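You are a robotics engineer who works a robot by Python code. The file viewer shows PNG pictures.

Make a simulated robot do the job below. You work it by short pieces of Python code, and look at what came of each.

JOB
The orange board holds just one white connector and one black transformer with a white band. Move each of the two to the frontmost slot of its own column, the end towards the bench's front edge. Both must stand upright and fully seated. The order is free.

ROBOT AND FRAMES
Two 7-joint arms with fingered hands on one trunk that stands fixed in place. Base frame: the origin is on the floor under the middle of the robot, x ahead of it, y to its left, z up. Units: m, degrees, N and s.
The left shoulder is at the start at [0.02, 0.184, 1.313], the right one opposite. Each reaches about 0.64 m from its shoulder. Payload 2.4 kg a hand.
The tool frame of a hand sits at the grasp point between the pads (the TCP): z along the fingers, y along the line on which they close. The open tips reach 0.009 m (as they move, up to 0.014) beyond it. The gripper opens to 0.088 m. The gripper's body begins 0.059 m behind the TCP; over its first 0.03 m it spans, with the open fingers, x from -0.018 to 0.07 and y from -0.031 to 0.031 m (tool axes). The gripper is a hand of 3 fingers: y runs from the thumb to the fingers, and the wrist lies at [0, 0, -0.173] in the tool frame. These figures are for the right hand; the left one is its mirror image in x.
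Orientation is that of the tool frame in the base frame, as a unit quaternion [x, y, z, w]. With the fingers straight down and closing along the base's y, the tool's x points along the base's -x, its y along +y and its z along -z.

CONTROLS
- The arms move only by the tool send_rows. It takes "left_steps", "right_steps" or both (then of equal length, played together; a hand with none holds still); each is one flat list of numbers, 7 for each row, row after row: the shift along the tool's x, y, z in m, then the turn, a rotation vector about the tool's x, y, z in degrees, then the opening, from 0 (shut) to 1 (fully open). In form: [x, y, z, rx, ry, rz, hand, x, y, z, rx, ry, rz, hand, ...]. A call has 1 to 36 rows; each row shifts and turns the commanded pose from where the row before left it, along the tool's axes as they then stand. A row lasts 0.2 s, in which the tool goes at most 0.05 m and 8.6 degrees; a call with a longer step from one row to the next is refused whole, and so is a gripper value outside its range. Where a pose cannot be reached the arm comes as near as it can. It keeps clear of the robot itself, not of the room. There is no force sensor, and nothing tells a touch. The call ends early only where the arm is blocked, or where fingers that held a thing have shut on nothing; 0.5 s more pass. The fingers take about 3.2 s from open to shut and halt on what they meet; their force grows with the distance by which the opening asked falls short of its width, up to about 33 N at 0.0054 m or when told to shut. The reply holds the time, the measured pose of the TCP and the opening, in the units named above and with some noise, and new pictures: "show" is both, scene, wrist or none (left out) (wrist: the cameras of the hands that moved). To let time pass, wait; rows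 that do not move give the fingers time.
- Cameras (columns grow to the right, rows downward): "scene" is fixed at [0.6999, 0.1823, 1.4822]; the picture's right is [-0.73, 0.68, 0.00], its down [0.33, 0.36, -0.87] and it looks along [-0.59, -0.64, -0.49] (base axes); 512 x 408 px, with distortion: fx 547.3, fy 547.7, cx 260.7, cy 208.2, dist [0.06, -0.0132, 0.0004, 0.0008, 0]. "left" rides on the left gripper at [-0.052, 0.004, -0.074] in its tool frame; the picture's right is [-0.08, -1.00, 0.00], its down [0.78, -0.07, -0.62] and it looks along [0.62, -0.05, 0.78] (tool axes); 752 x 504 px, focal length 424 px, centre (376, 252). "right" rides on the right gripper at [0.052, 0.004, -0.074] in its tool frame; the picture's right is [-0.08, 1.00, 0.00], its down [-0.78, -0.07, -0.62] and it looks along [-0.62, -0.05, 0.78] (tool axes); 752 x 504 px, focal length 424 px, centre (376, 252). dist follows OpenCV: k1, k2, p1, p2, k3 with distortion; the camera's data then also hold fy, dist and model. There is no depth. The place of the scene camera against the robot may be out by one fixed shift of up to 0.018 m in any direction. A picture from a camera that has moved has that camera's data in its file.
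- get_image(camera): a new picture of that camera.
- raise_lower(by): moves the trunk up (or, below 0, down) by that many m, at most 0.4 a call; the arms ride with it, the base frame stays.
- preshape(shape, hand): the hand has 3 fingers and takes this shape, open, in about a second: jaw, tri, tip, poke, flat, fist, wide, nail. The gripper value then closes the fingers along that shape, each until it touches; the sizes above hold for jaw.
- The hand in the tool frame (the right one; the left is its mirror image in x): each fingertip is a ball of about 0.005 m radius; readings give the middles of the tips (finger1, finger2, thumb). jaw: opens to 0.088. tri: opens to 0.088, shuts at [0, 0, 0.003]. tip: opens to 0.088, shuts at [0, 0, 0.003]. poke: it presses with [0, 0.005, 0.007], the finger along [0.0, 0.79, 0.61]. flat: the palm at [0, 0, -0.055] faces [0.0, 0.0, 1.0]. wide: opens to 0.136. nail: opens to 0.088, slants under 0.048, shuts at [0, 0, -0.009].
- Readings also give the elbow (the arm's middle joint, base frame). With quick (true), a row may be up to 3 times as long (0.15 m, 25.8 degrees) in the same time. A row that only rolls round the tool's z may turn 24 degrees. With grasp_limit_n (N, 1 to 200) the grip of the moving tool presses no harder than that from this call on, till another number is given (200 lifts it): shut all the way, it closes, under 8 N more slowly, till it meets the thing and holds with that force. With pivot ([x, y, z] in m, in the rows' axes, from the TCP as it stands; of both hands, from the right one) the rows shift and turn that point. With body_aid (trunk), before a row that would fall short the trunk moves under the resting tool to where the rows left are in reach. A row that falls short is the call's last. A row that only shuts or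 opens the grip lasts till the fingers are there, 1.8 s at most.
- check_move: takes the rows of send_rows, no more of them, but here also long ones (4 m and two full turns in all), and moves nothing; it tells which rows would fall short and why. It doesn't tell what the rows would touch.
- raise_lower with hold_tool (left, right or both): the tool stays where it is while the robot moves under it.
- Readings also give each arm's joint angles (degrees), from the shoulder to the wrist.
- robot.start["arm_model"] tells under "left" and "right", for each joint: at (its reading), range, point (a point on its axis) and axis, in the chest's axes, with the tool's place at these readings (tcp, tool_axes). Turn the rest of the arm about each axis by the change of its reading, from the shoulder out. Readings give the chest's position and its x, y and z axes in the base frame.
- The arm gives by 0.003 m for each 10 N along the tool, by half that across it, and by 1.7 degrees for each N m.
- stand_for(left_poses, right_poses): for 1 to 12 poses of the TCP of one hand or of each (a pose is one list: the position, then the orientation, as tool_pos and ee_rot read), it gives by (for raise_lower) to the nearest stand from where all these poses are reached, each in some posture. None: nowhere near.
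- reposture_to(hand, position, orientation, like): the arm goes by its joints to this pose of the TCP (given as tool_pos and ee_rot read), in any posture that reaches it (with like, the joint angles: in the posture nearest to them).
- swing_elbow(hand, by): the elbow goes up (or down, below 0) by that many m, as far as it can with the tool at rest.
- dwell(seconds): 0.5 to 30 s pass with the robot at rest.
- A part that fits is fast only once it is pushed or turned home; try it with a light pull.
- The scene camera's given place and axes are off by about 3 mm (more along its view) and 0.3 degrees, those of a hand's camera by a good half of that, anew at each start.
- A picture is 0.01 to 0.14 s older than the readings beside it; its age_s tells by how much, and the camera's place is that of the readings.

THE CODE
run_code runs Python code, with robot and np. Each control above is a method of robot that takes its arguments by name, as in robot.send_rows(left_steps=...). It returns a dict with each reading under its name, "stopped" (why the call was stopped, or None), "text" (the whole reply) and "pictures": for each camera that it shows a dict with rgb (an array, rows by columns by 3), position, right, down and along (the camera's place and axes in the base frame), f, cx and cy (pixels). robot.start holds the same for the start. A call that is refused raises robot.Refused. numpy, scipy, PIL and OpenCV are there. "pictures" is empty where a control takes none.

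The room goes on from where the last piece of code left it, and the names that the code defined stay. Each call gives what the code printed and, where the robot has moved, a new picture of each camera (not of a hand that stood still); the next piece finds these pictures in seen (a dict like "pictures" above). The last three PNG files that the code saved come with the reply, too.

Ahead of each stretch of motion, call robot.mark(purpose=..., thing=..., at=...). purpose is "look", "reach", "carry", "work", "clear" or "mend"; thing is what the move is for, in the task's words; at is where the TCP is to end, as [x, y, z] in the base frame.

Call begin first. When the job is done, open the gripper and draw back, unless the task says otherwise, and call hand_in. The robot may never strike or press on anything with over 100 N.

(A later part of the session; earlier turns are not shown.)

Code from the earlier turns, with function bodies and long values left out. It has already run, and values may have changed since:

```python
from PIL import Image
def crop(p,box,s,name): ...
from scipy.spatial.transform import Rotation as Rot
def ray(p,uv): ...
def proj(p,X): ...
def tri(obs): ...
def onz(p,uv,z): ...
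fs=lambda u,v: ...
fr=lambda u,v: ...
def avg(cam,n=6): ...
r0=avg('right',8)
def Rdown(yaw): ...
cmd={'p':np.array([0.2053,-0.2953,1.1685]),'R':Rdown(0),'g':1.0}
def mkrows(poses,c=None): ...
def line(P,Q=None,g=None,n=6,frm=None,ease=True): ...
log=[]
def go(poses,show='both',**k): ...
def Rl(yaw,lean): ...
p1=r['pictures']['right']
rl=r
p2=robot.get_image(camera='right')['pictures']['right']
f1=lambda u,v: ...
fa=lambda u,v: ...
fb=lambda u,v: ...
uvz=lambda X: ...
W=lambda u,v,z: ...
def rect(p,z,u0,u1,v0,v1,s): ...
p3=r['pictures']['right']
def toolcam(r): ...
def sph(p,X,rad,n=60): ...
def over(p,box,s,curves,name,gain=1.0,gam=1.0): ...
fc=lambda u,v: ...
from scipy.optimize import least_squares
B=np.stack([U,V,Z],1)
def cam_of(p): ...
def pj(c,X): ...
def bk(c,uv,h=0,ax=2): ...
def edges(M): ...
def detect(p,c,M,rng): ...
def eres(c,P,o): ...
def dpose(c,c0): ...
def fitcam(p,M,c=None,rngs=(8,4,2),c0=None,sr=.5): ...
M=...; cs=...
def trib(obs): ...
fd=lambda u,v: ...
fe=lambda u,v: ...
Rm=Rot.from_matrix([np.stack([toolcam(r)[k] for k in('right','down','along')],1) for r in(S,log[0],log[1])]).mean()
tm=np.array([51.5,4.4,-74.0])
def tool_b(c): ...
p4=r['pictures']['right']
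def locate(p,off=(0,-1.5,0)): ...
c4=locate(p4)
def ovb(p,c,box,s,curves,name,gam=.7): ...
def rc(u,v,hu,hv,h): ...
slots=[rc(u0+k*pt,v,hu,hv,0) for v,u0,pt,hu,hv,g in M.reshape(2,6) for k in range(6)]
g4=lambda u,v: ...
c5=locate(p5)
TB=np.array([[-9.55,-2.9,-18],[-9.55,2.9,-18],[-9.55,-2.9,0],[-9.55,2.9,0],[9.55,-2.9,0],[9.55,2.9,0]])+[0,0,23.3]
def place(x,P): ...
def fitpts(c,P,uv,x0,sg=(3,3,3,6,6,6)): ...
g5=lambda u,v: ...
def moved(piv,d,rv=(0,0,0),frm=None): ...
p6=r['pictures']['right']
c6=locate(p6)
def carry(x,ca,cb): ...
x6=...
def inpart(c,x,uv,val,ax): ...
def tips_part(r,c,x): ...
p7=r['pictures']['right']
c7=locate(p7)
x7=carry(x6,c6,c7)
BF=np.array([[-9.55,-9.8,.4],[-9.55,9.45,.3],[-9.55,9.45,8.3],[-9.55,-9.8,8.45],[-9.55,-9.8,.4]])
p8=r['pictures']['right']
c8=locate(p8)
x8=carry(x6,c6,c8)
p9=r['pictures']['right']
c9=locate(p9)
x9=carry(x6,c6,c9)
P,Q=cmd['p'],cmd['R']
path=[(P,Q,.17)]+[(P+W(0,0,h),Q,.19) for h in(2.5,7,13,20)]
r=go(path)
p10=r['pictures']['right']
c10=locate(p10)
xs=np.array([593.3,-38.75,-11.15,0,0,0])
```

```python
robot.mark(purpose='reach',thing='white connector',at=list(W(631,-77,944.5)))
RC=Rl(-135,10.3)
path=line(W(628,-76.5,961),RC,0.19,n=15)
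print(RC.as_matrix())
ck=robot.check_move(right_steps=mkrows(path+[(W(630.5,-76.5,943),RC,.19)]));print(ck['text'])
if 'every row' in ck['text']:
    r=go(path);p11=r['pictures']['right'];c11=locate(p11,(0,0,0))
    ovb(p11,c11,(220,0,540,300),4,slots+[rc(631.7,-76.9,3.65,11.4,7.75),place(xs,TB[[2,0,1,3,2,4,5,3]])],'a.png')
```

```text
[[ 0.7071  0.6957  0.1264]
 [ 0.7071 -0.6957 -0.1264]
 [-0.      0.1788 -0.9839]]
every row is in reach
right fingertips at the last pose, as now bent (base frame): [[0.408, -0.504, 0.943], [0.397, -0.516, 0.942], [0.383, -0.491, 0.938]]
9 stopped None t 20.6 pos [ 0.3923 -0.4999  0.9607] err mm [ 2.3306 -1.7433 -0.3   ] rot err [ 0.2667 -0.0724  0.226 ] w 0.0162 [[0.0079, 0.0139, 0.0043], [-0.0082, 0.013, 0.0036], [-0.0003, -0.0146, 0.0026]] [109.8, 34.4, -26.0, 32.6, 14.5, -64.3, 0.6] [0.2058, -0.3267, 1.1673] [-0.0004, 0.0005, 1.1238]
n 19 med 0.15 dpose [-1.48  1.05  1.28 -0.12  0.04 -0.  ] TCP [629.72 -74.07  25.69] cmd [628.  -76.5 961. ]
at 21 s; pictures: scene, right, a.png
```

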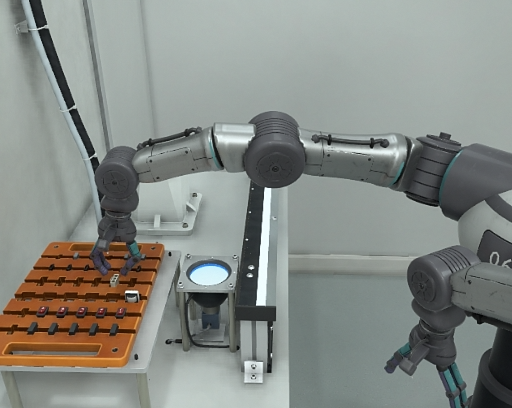

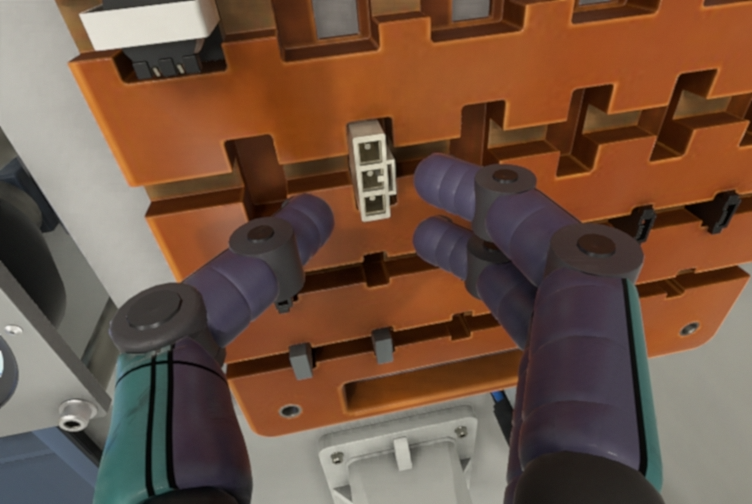

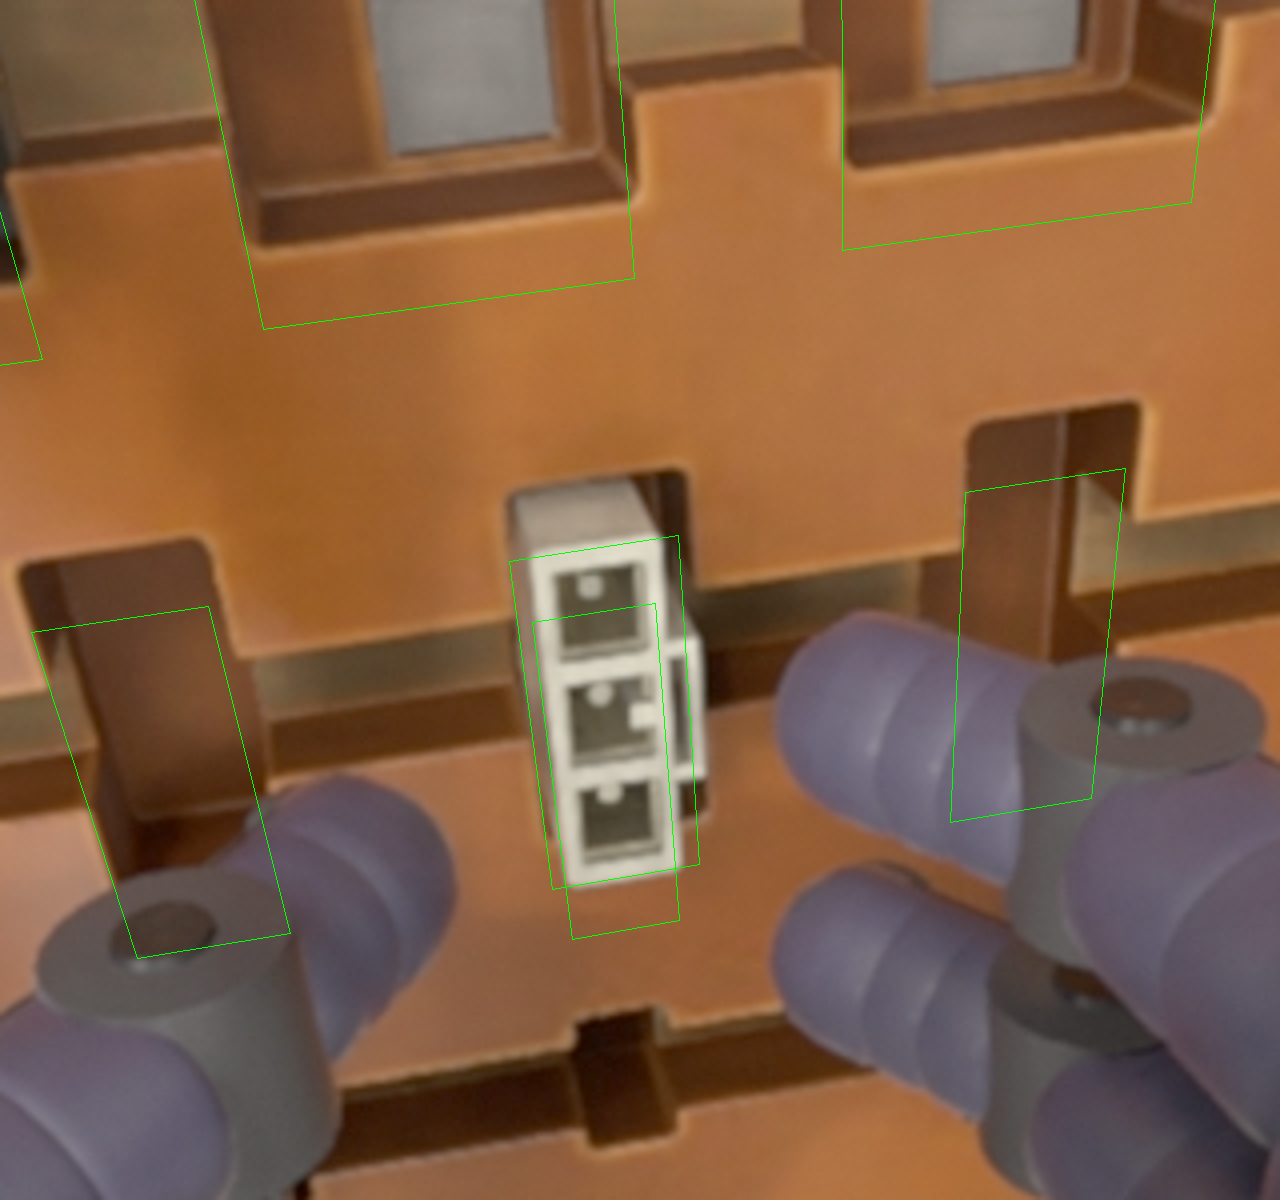

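```python
def locate(p,off=(0,-2,0)):
    best=None
    for du in(0,-2,2):
        for dv in(0,-2,2):
            try:c,o=fitcam(p,M,cam_of(p)+np.r_[off,0,0,0]+[du,dv,0,0,0,0],(10,5,3,2),sr=.3)
            except Exception as e:continue
            n=(abs(eres(c,edges(M)[0],o))<.6).sum()
            if best is None or n>best[0]:best=(n,c,o)
        if best and best[0]>120:break
    n,c,o=best
    t,R=tool_b(c);print('n',len(o),'med',np.median(abs(eres(c,edges(M)[0],o))).round(2),'dpose',dpose(c,cam_of(p)).round(2),'TCP',t.round(2),'cmd',uvz(cmd['p']))
    return c
c11=locate(p11,(-1.5,-3,0.5))
g11=lambda u,v:(220+u/4-.5,v/4-.5)
for n,a,b,c in[('fr',fa(628,860),fc(233,494),g11(527,555)),('br',fa(545,937),fc(256,579),g11(660,537))]:
    print(n,trib([(cs[2],a),(cs[3],b),(c11,c)]))
for n,a,c in[('fl',fa(277,622),g11(567,888)),('bl',fa(195,703),g11(682,868)),('latch l',fa(280,797),g11(708,774)),('latch r',fa(425,887),g11(702,636))]:
    print(n,trib([(cs[2],a),(c11,c)]))
print(tool_b(c11)[1].as_matrix())
ovb(p11,c11,(60,0,540,300),3,slots+[rc(631.7,-76.9,3.65,11.4,7.75),place(xs,TB[[2,0,1,3,2,4,5,3]])],'a.png')
ovb(p11,c11,(330,105,420,235),9,[],'b.png',gam=1)
```

```text
n 139 med 0.44 dpose [-1.24 -2.81  1.32 -0.27  0.16 -0.08] TCP [629.72 -78.14  25.86] cmd [628.  -76.5 961. ]
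fr [628.1224 -65.5922   7.3842]
br [635.6577 -65.5482   7.7605]
fl [627.9294 -88.4258   7.5191]
bl [635.6355 -88.4527   7.4346]
latch l [637.7334 -81.6267   7.6284]
latch r [637.8484 -72.1972   7.3692]
[[-0.0025  0.9847  0.1745]
 [ 1.      0.003  -0.0027]
 [-0.0032  0.1745 -0.9847]]
at 21 s; pictures: a.png, b.png
```

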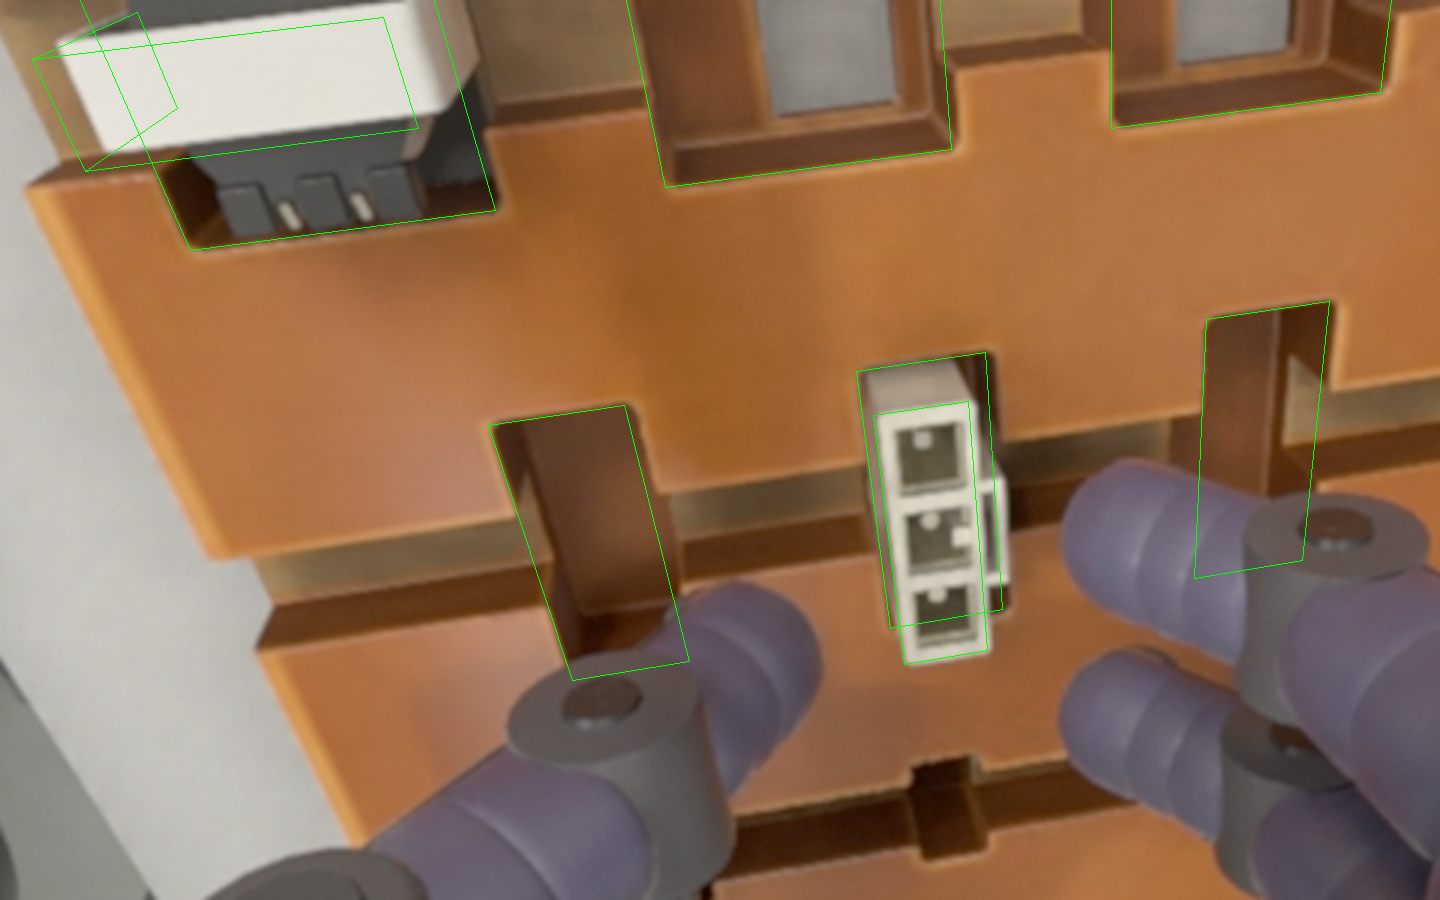

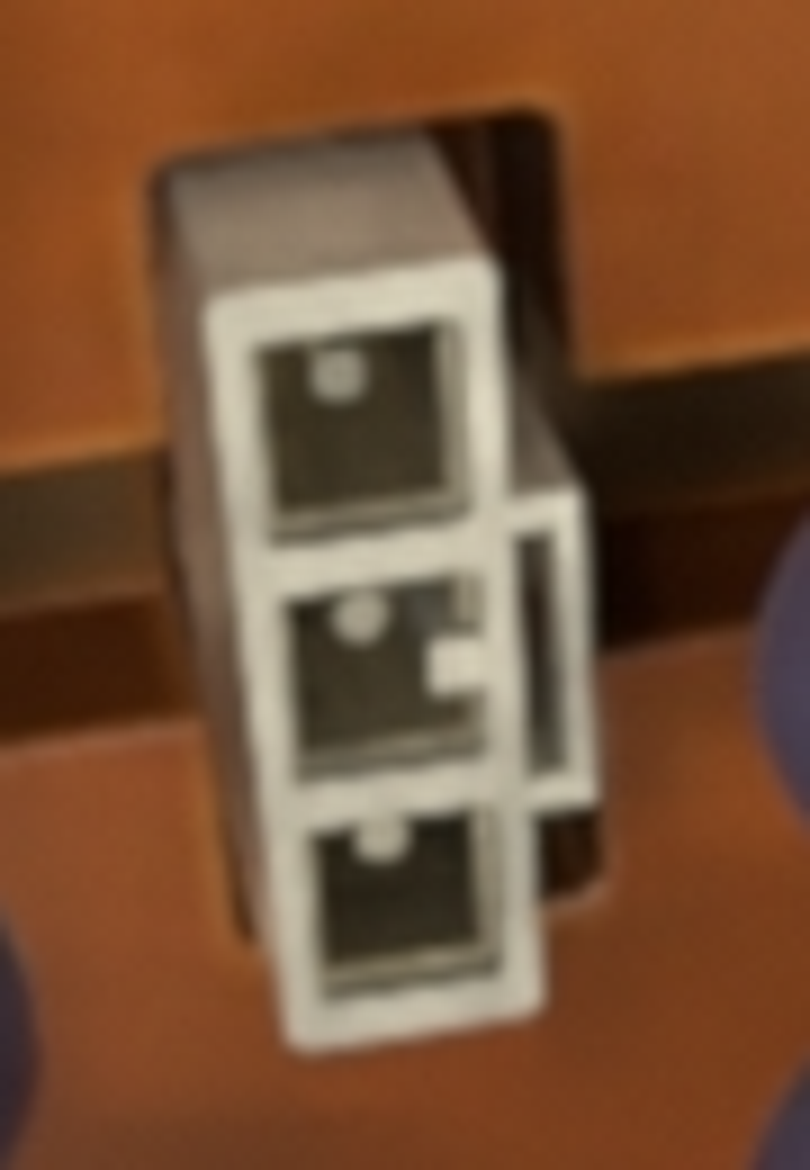

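```python
t,R=tool_b(c11)
d=np.array([631.9,-77.1,9.6])-t
P0=cmd['p']
path=[(P0+W(d[0]*a,d[1]*a,d[2]*b),RC,.19) for a,b in[(.5,.25),(1,.58),(1,.85),(1,1)]]
r=go(path);p12=r['pictures']['right'];c12=locate(p12,(-1,-2.5,1))
CT=np.array([[-3.85,11.45,0],[3.85,11.45,0],[3.85,-11.45,0],[-3.85,-11.45,0],[6,4.75,0],[6,-4.7,0]])+[0,0,18.5]
xc=np.array([631.8,-77,-11,0,0,0])
ovb(p12,c12,(220,60,540,320),4,slots+[place(xc,CT[[0,1,2,3,0]])],'a.png')
print(tips_part(r,c12,np.array([631.8,-77,0,0,0,0])))
```

```text
10 stopped None t 21.6 pos [ 0.3941 -0.4988  0.9467] err mm [1.8506 0.1667 1.9559] rot err [ 0.2444  0.0084 -0.1434] w 0.0165 [[0.0079, 0.0139, 0.0043], [-0.0082, 0.013, 0.0036], [-0.0002, -0.0139, 0.0032]] [105.4, 35.1, -24.4, 28.9, 15.5, -64.5, 1.5] [0.2077, -0.3315, 1.1497] [-0.0008, 0.001, 1.1239]
n 117 med 0.49 dpose [-0.15 -2.45 -0.52 -0.29  0.28 -0.02] TCP [631.34 -76.5   11.28] cmd [630.2 -75.5 944.7]
[[ 14.    8.3   9.4]
 [ 12.9  -7.8  10. ]
 [-13.6   0.3   5.7]]
at 22 s; pictures: scene, right, a.png
```

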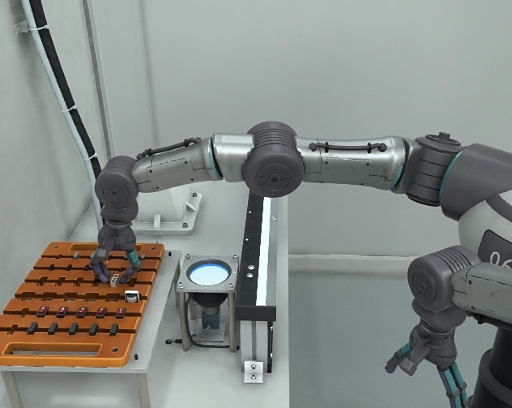

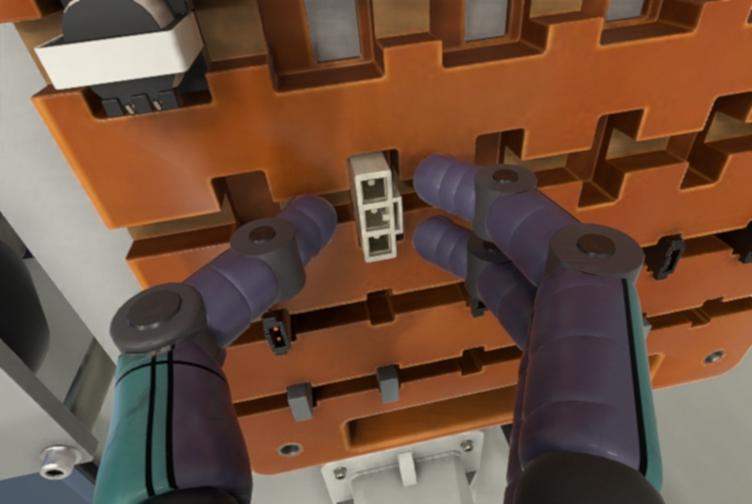

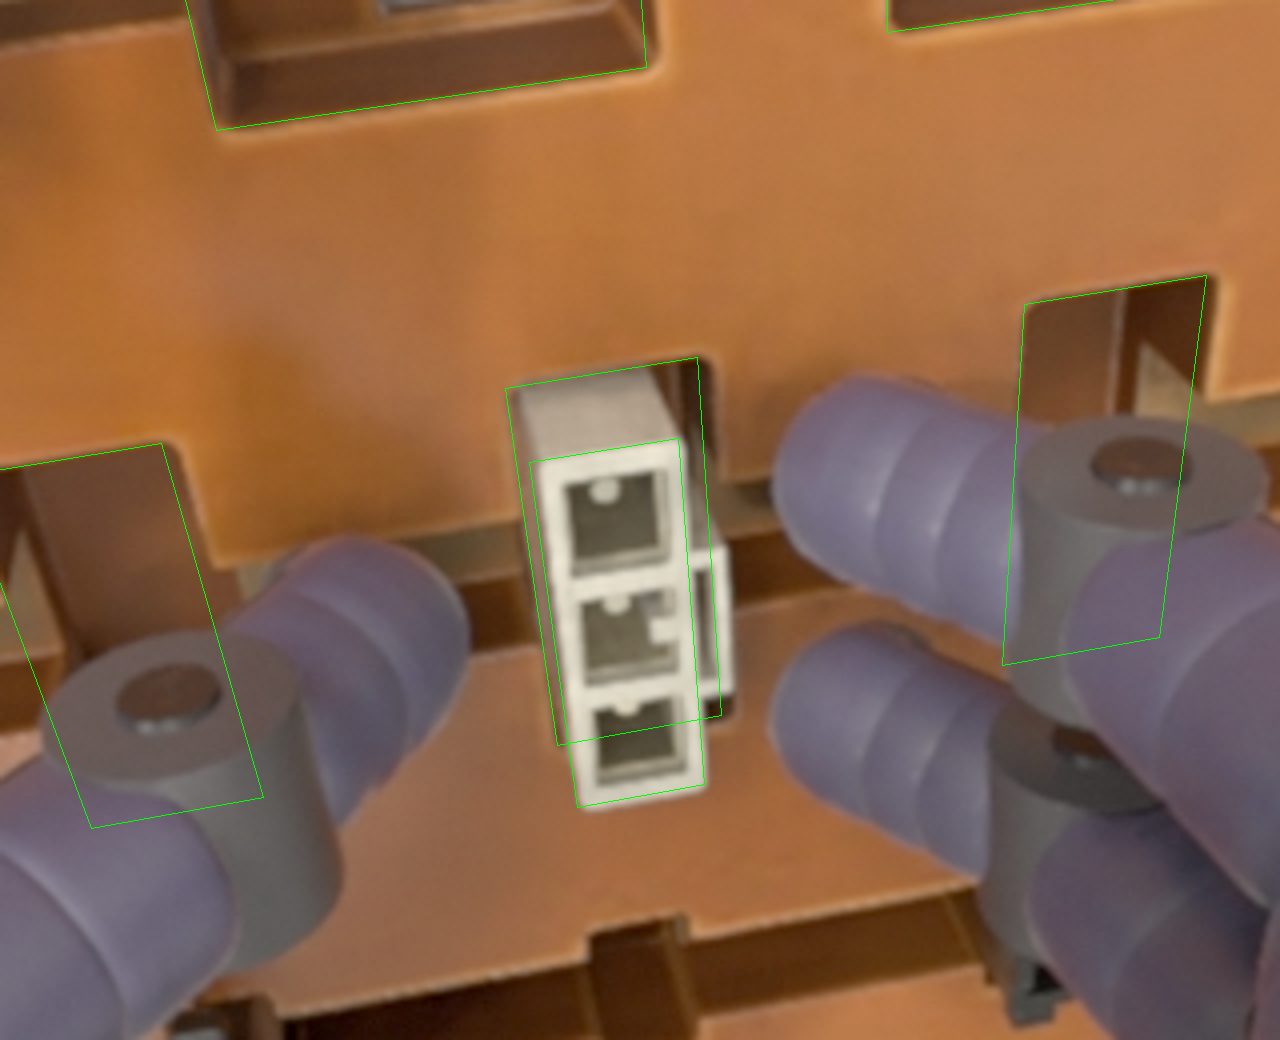

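```python
data=[(log[1],cs[3]),(log[2],c4),(log[3],c5),(log[4],c6),(log[5],c7),(log[6],c8),(log[7],c9),(log[8],c10),(log[9],c11),(log[10],c12),(rl,cs[2])]
def he(x):
    out=[]
    for r,c in data:
        R=Rot.from_matrix(B.T)*Rot.from_quat(r['right_ee_rot']);t=np.array(r['right_tool_pos'])@B*1e3-[0,0,936]+x[6:9]
        Rc=Rot.from_rotvec([0,0,x[9]],degrees=True)*R*Rot.from_rotvec(x[3:6],degrees=True)*Rm
        out.append(dpose(c,np.r_[t+R.apply(x[:3]),Rc.as_rotvec()])/[.8,.8,.8,.15,.15,.15])
    return np.r_[np.ravel(out),(x[:3]-[52,4,-74])/1.5,x[6:9]/2]
hx=least_squares(he,np.r_[tm,np.zeros(7)]).x;print(hx)
Rm2=Rot.from_rotvec(hx[3:6],degrees=True)*Rm
ct=np.r_[tm,Rm2.as_rotvec()]
def sphb(c,X,rad,n=60):
    d=X-c[:3];d=d/np.linalg.norm(d);a=np.cross(d,[0,1,0]);a/=np.linalg.norm(a);b=np.cross(d,a);t=np.linspace(0,2*np.pi,n)
    return X+rad*(np.outer(np.cos(t),a)+np.outer(np.sin(t),b))
def tipsheet(ct,name):
    rows=[]
    for p,w in[(r0,88),(p1,70.4),(p3,34.9),(p11,16.4)]:
        T=np.array([[8.1,w/2+5.3,3.2],[-8.1,w/2+5.3,3.2],[0,-w/2-5.8,3.]]);row=[]
        for X,rad in zip(T,(5.3,5.3,5.8)):
            u,v=pj(ct,X)[0].astype(int);row.append(np.array(ovb(p,ct,(u-50,v-38,u+50,v+38),4,[sphb(ct,X,rad)],None)))
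        rows.append(np.hstack(row))
    Image.fromarray(np.vstack(rows)).save(name)
tipsheet(ct,'a.png')
crop(log[10]['pictures']['scene'],(80,245,150,310),14,'b.png')
```

```text
[ 50.7868   4.3467 -73.306    0.0341  -0.315    0.0475  -0.532   -1.0945
   0.4527   0.113 ]
at 22 s; pictures: a.png, b.png
```

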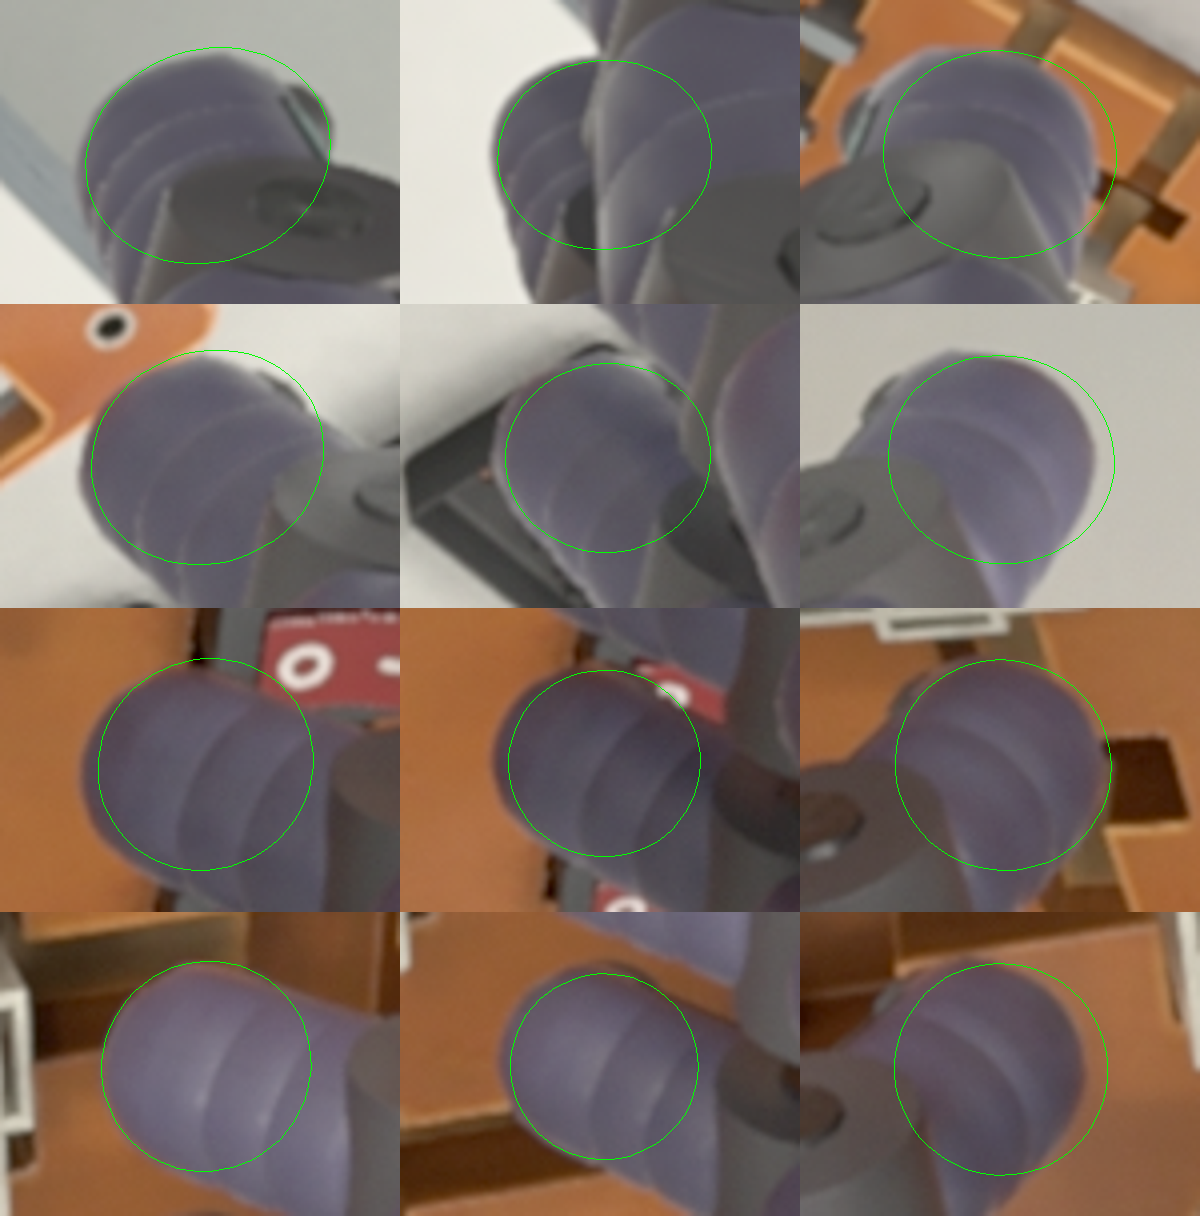

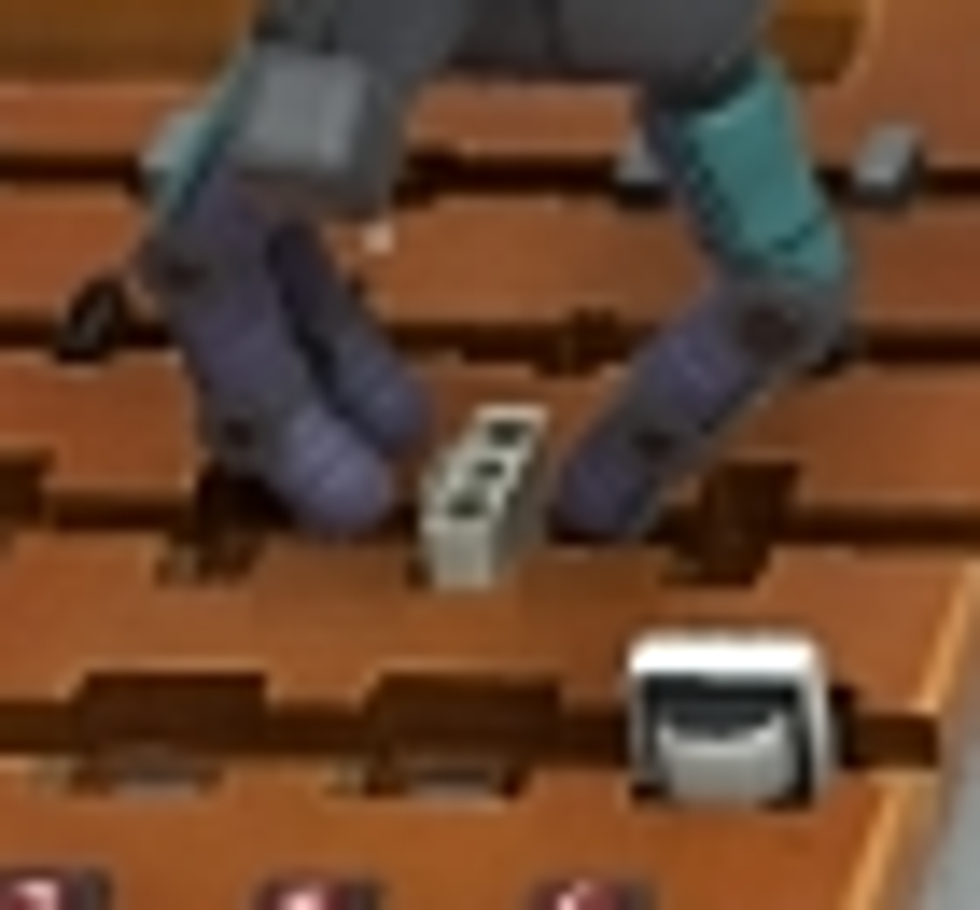

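```python
Rm=Rm2;tm=np.array([51.2,4.5,-73.7])
P=cmd['p']+W(0.4,-1.1,0)
r=go([(P,RC,.19),(P,RC,0),(P,RC,0)],grasp_limit_n=7);p13=r['pictures']['right'];c13=locate(p13,(-1,-2.5,1))
ovb(p13,c13,(280,110,500,300),6,slots+[place(xc,CT[[0,1,2,3,0]])],'a.png')
print(tips_part(r,c13,np.array([631.8,-77,0,0,0,0])))
crop(r['pictures']['scene'],(80,245,150,310),14,'b.png')
```

```text
11 stopped None t 23.3 pos [ 0.3929 -0.5008  0.9455] err mm [ 1.1456 -0.7726  0.7559] rot err [ 0.2444  0.0084 -0.1434] w 0.0059 [[0.0079, 0.0074, 0.0026], [-0.0082, 0.0068, 0.0028], [-0.0009, -0.0079, 0.0016]] [105.4, 35.4, -24.4, 28.9, 15.5, -64.3, 1.3] [0.2061, -0.3316, 1.1509] [-0.0004, 0.0005, 1.1238]
n 118 med 0.43 dpose [-0.22 -3.56  0.97 -0.28  0.12 -0.06] TCP [631.97 -77.68  10.02] cmd [630.6 -76.6 944.7]
[[ 7.9  7.2  8.8]
 [ 7.3 -8.9  8.4]
 [-7.3 -1.6  7.1]]
at 23 s; pictures: scene, right, a.png, b.png
```

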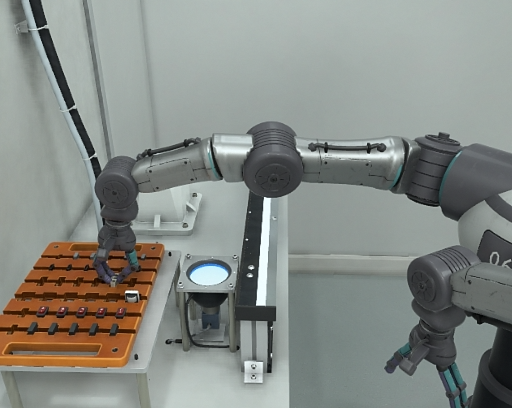

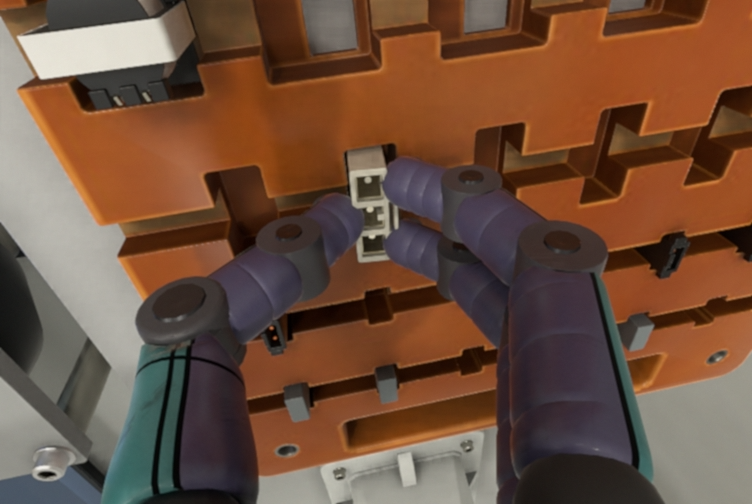

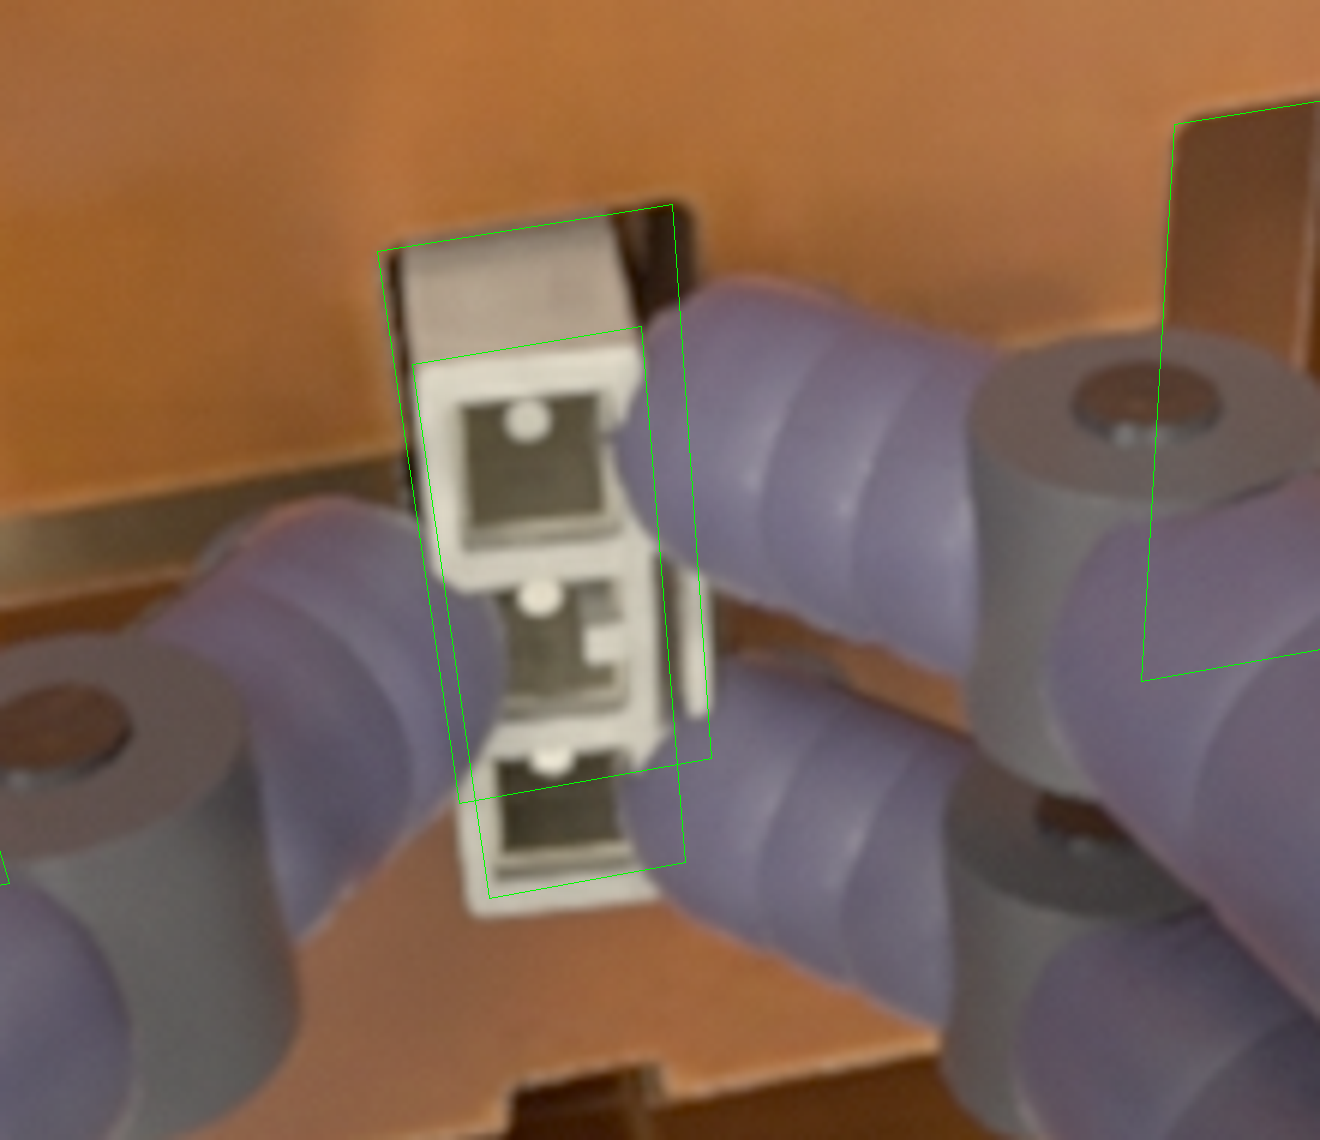

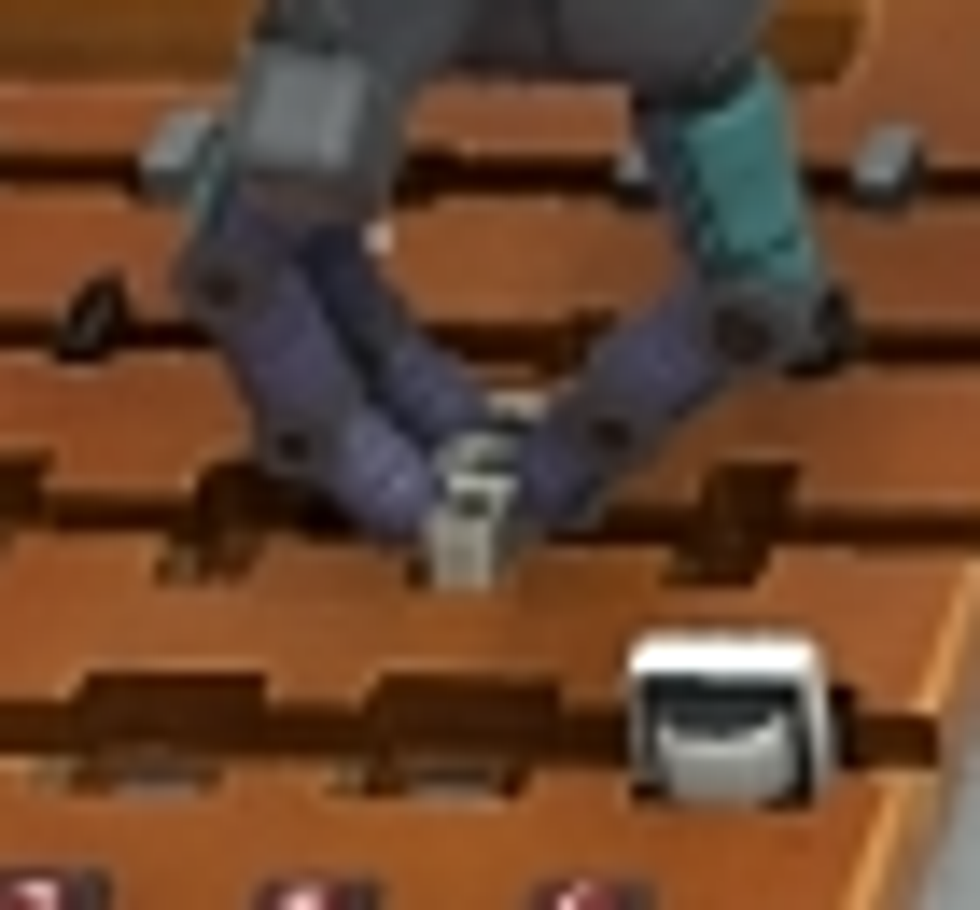

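```python
print('floor',bk(c11,g11(190,812),-89.33,1),bk(c11,g11(1060,450),667.35,0))
g13=lambda u,v:(280+u/6-.5,110+v/6-.5)
x13=fitpts(c13,CT[[0,1,3,5]],np.array([g13(*a) for a in[(416,366),(640,344),(469,918),(713,716)]]),xc,sg=(1,1,1,4,4,4))
robot.mark(purpose='carry',thing='white connector',at=list(W(602.5,-77,945.5)))
path=[moved(xc[:3],(0,0,h)) for h in(2,5,9)]
r=go(path);p14=r['pictures']['right'];c14=locate(p14,(-1,-2.5,1))
x14=carry(x13,c13,c14);print(x14)
ovb(p14,c14,(280,110,500,300),6,[place(x14,CT[[0,1,2,3,0]])],'a.png')
crop(r['pictures']['scene'],(80,245,150,310),14,'b.png')
```

```text
floor [602.8721 -89.33   -11.3657] [667.35   -71.6324 -10.6656]
pose [630.18 -77.78 -11.16  -0.92   3.75  -2.37] sd [0.32 0.52 0.49 0.72 0.97 0.26] rms px 0.76
12 stopped None t 24.5 pos [ 0.3946 -0.5009  0.9534] err mm [ 2.8456 -0.8726 -0.3441] rot err [ 0.2444  0.0084 -0.1434] w 0.0036 [[0.0077, 0.0032, 0.001], [-0.0075, 0.0025, 0.0011], [-0.0003, -0.0016, -0.0006]] [106.8, 35.3, -24.9, 29.0, 15.1, -65.3, 1.3] [0.2077, -0.3334, 1.1533] [-0.0004, 0.0005, 1.1238]
n 121 med 0.22 dpose [-2.61 -5.75 -1.15  0.5  -0.52  0.27] TCP [631.24 -79.09  17.01] cmd [630.6 -76.6 953.7]
[629.6804 -78.9116  -4.188   -0.1366   3.134   -2.0355]
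at 24 s; pictures: scene, right, a.png, b.png
```

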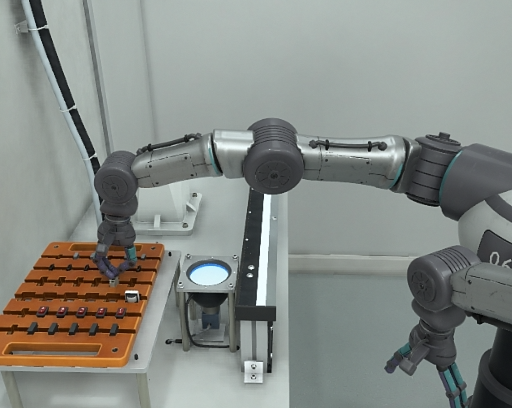

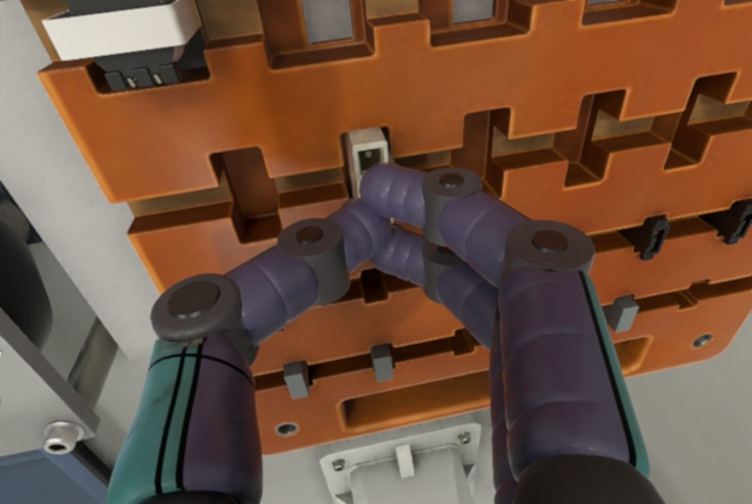

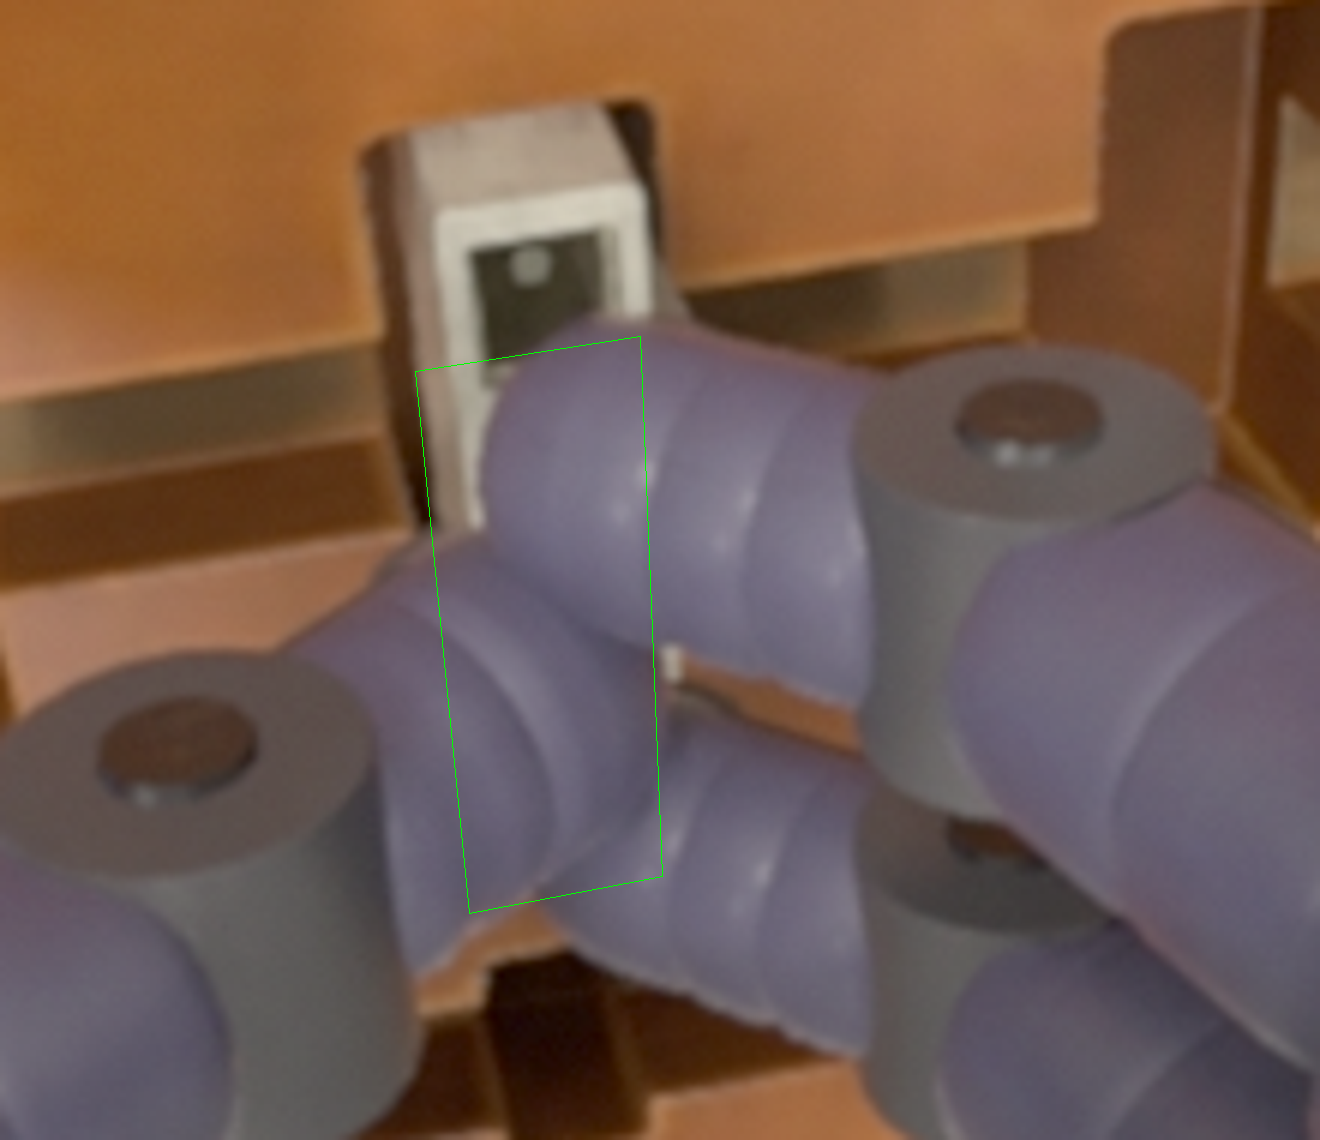

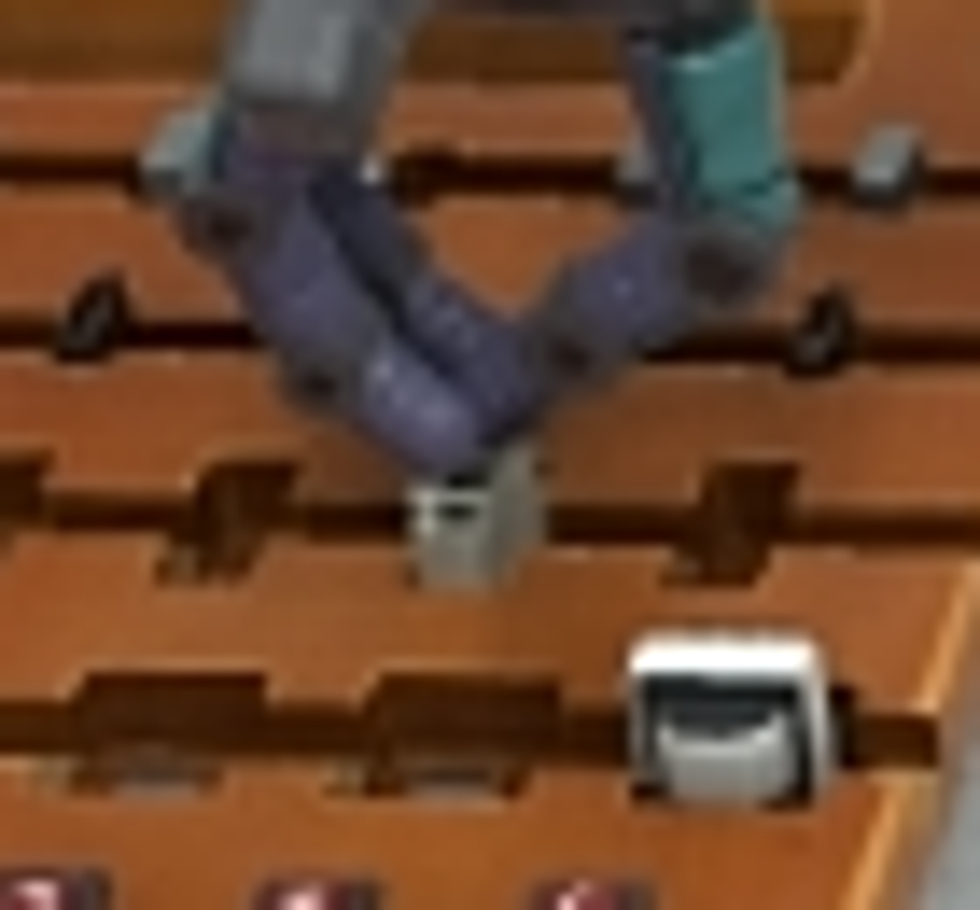

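```python
robot.mark(purpose='mend',thing='white connector',at=list(W(631.5,-76.6,943)))
r=go([(cmd['p'],RC,.13)]);p15=r['pictures']['right'];c15=locate(p15,(-1,-2.5,1))
# refit the slot model with all close views
vs=[p2,p3,p4,p6,p7,p10,p11,p12,p13,p14,p15];cc=[cs[2],cs[3],c4,c6,c7,c10,c11,c12,c13,c14,c15]
def prior(p):
    c=cam_of(p);Rc=Rot.from_rotvec(c[3:]);Rm0=Rot.from_rotvec(-hx[3:6],degrees=True)*Rm;Rt=Rc*Rm0.inv()
    return np.r_[c[:3]+Rt.apply(hx[:3]-[52,4,-74])+hx[6:9],(Rot.from_rotvec([0,0,hx[9]],degrees=True)*Rt*Rm).as_rotvec()]
Mold=M.copy()
for it in range(2):
    os2=[detect(p,c,M,4-it) for p,c in zip(vs,cc)]
    def res(x):
        P,_=edges(x[:12]);out=[(x[:12]-Mold)/np.array([.02,.02,.01,1,1,1,1,1,.02,1,1,1])]
        for c,o,p in zip(x[12:].reshape(-1,6),os2,vs):out+=[eres(c,P,o)/.8,dpose(c,pri[id(p)])/[1,1,1,.12,.12,.12]]
        return np.concatenate(out)
    pri={id(p):prior(p) for p in vs}
    x=least_squares(res,np.r_[M,np.ravel(cc)],loss='soft_l1',x_scale='jac',max_nfev=15).x;M=x[:12];cc=list(x[12:].reshape(-1,6))
print(M.reshape(2,6))
for c,o,p in zip(cc,os2,vs):print(len(o),np.median(abs(eres(c,edges(M)[0],o))).round(2),dpose(c,prior(p)).round(2),tool_b(c)[0].round(2))
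c11,c12,c13,c14,c15=cc[-5:]
slots=[rc(u0+k*pt,v,hu,hv,0) for v,u0,pt,hu,hv,g in M.reshape(2,6) for k in range(6)]
ovb(p15,c15,(280,110,500,300),6,slots+[place(xc,CT[[0,1,2,3,0]])],'a.png')
crop(r['pictures']['scene'],(80,245,150,310),14,'b.png')
```

```text
13 stopped None t 25.2 pos [ 0.3945 -0.501   0.9532] err mm [ 2.7456 -0.9726 -0.5441] rot err [ 0.2444  0.0084 -0.1434] w 0.0116 [[0.0086, 0.0113, 0.0029], [-0.0077, 0.0109, 0.0028], [0.0004, -0.0121, 0.0032]] [106.7, 35.3, -24.9, 29.0, 15.1, -65.3, 1.3] [0.2077, -0.3334, 1.1533] [-0.0004, 0.0005, 1.1238]
n 131 med 0.4 dpose [-0.37 -4.26 -0.05  0.    0.18 -0.18] TCP [632.04 -78.39  18.33] cmd [630.6 -76.6 953.7]
[[-38.7529 593.303   33.0004  10.6976  10.8476   5.5725]
 [-77.1118 604.0419  29.0379   5.5923  12.3527   4.1413]]
296 0.3 [ 0.18  0.81  0.39 -0.07  0.13 -0.13] [569.55 -94.97  70.7 ]
271 0.28 [-1.3  -1.46  0.57 -0.06  0.05  0.06] [620.69 -41.15  39.99]
264 0.3 [-1.13 -0.79  1.39 -0.04  0.13  0.04] [623.87 -39.62  12.37]
220 0.3 [ 0.72 -0.89  0.95  0.03  0.06  0.03] [625.55 -40.48  28.91]
220 0.35 [ 0.04  0.11  0.44 -0.05 -0.06  0.08] [592.14 -41.68  28.33]
272 0.3 [-0.37 -0.03  0.16 -0.    0.03  0.02] [592.21 -42.55  29.63]
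160 0.19 [-1.75 -0.57  1.38  0.03 -0.01 -0.04] [629.35 -77.5   25.78]
138 0.21 [-0.69 -0.41 -0.35  0.18  0.07 -0.  ] [630.97 -75.84  11.16]
140 0.2 [-0.63 -1.38  1.11  0.07 -0.01 -0.05] [631.64 -77.74   9.96]
157 0.2 [-1.42 -1.7  -0.53  0.08 -0.04 -0.02] [631.44 -78.34  18.02]
148 0.21 [-1.03 -1.6  -0.06  0.04 -0.05 -0.02] [631.72 -78.35  18.42]
at 25 s; pictures: scene, right, a.png, b.png
```

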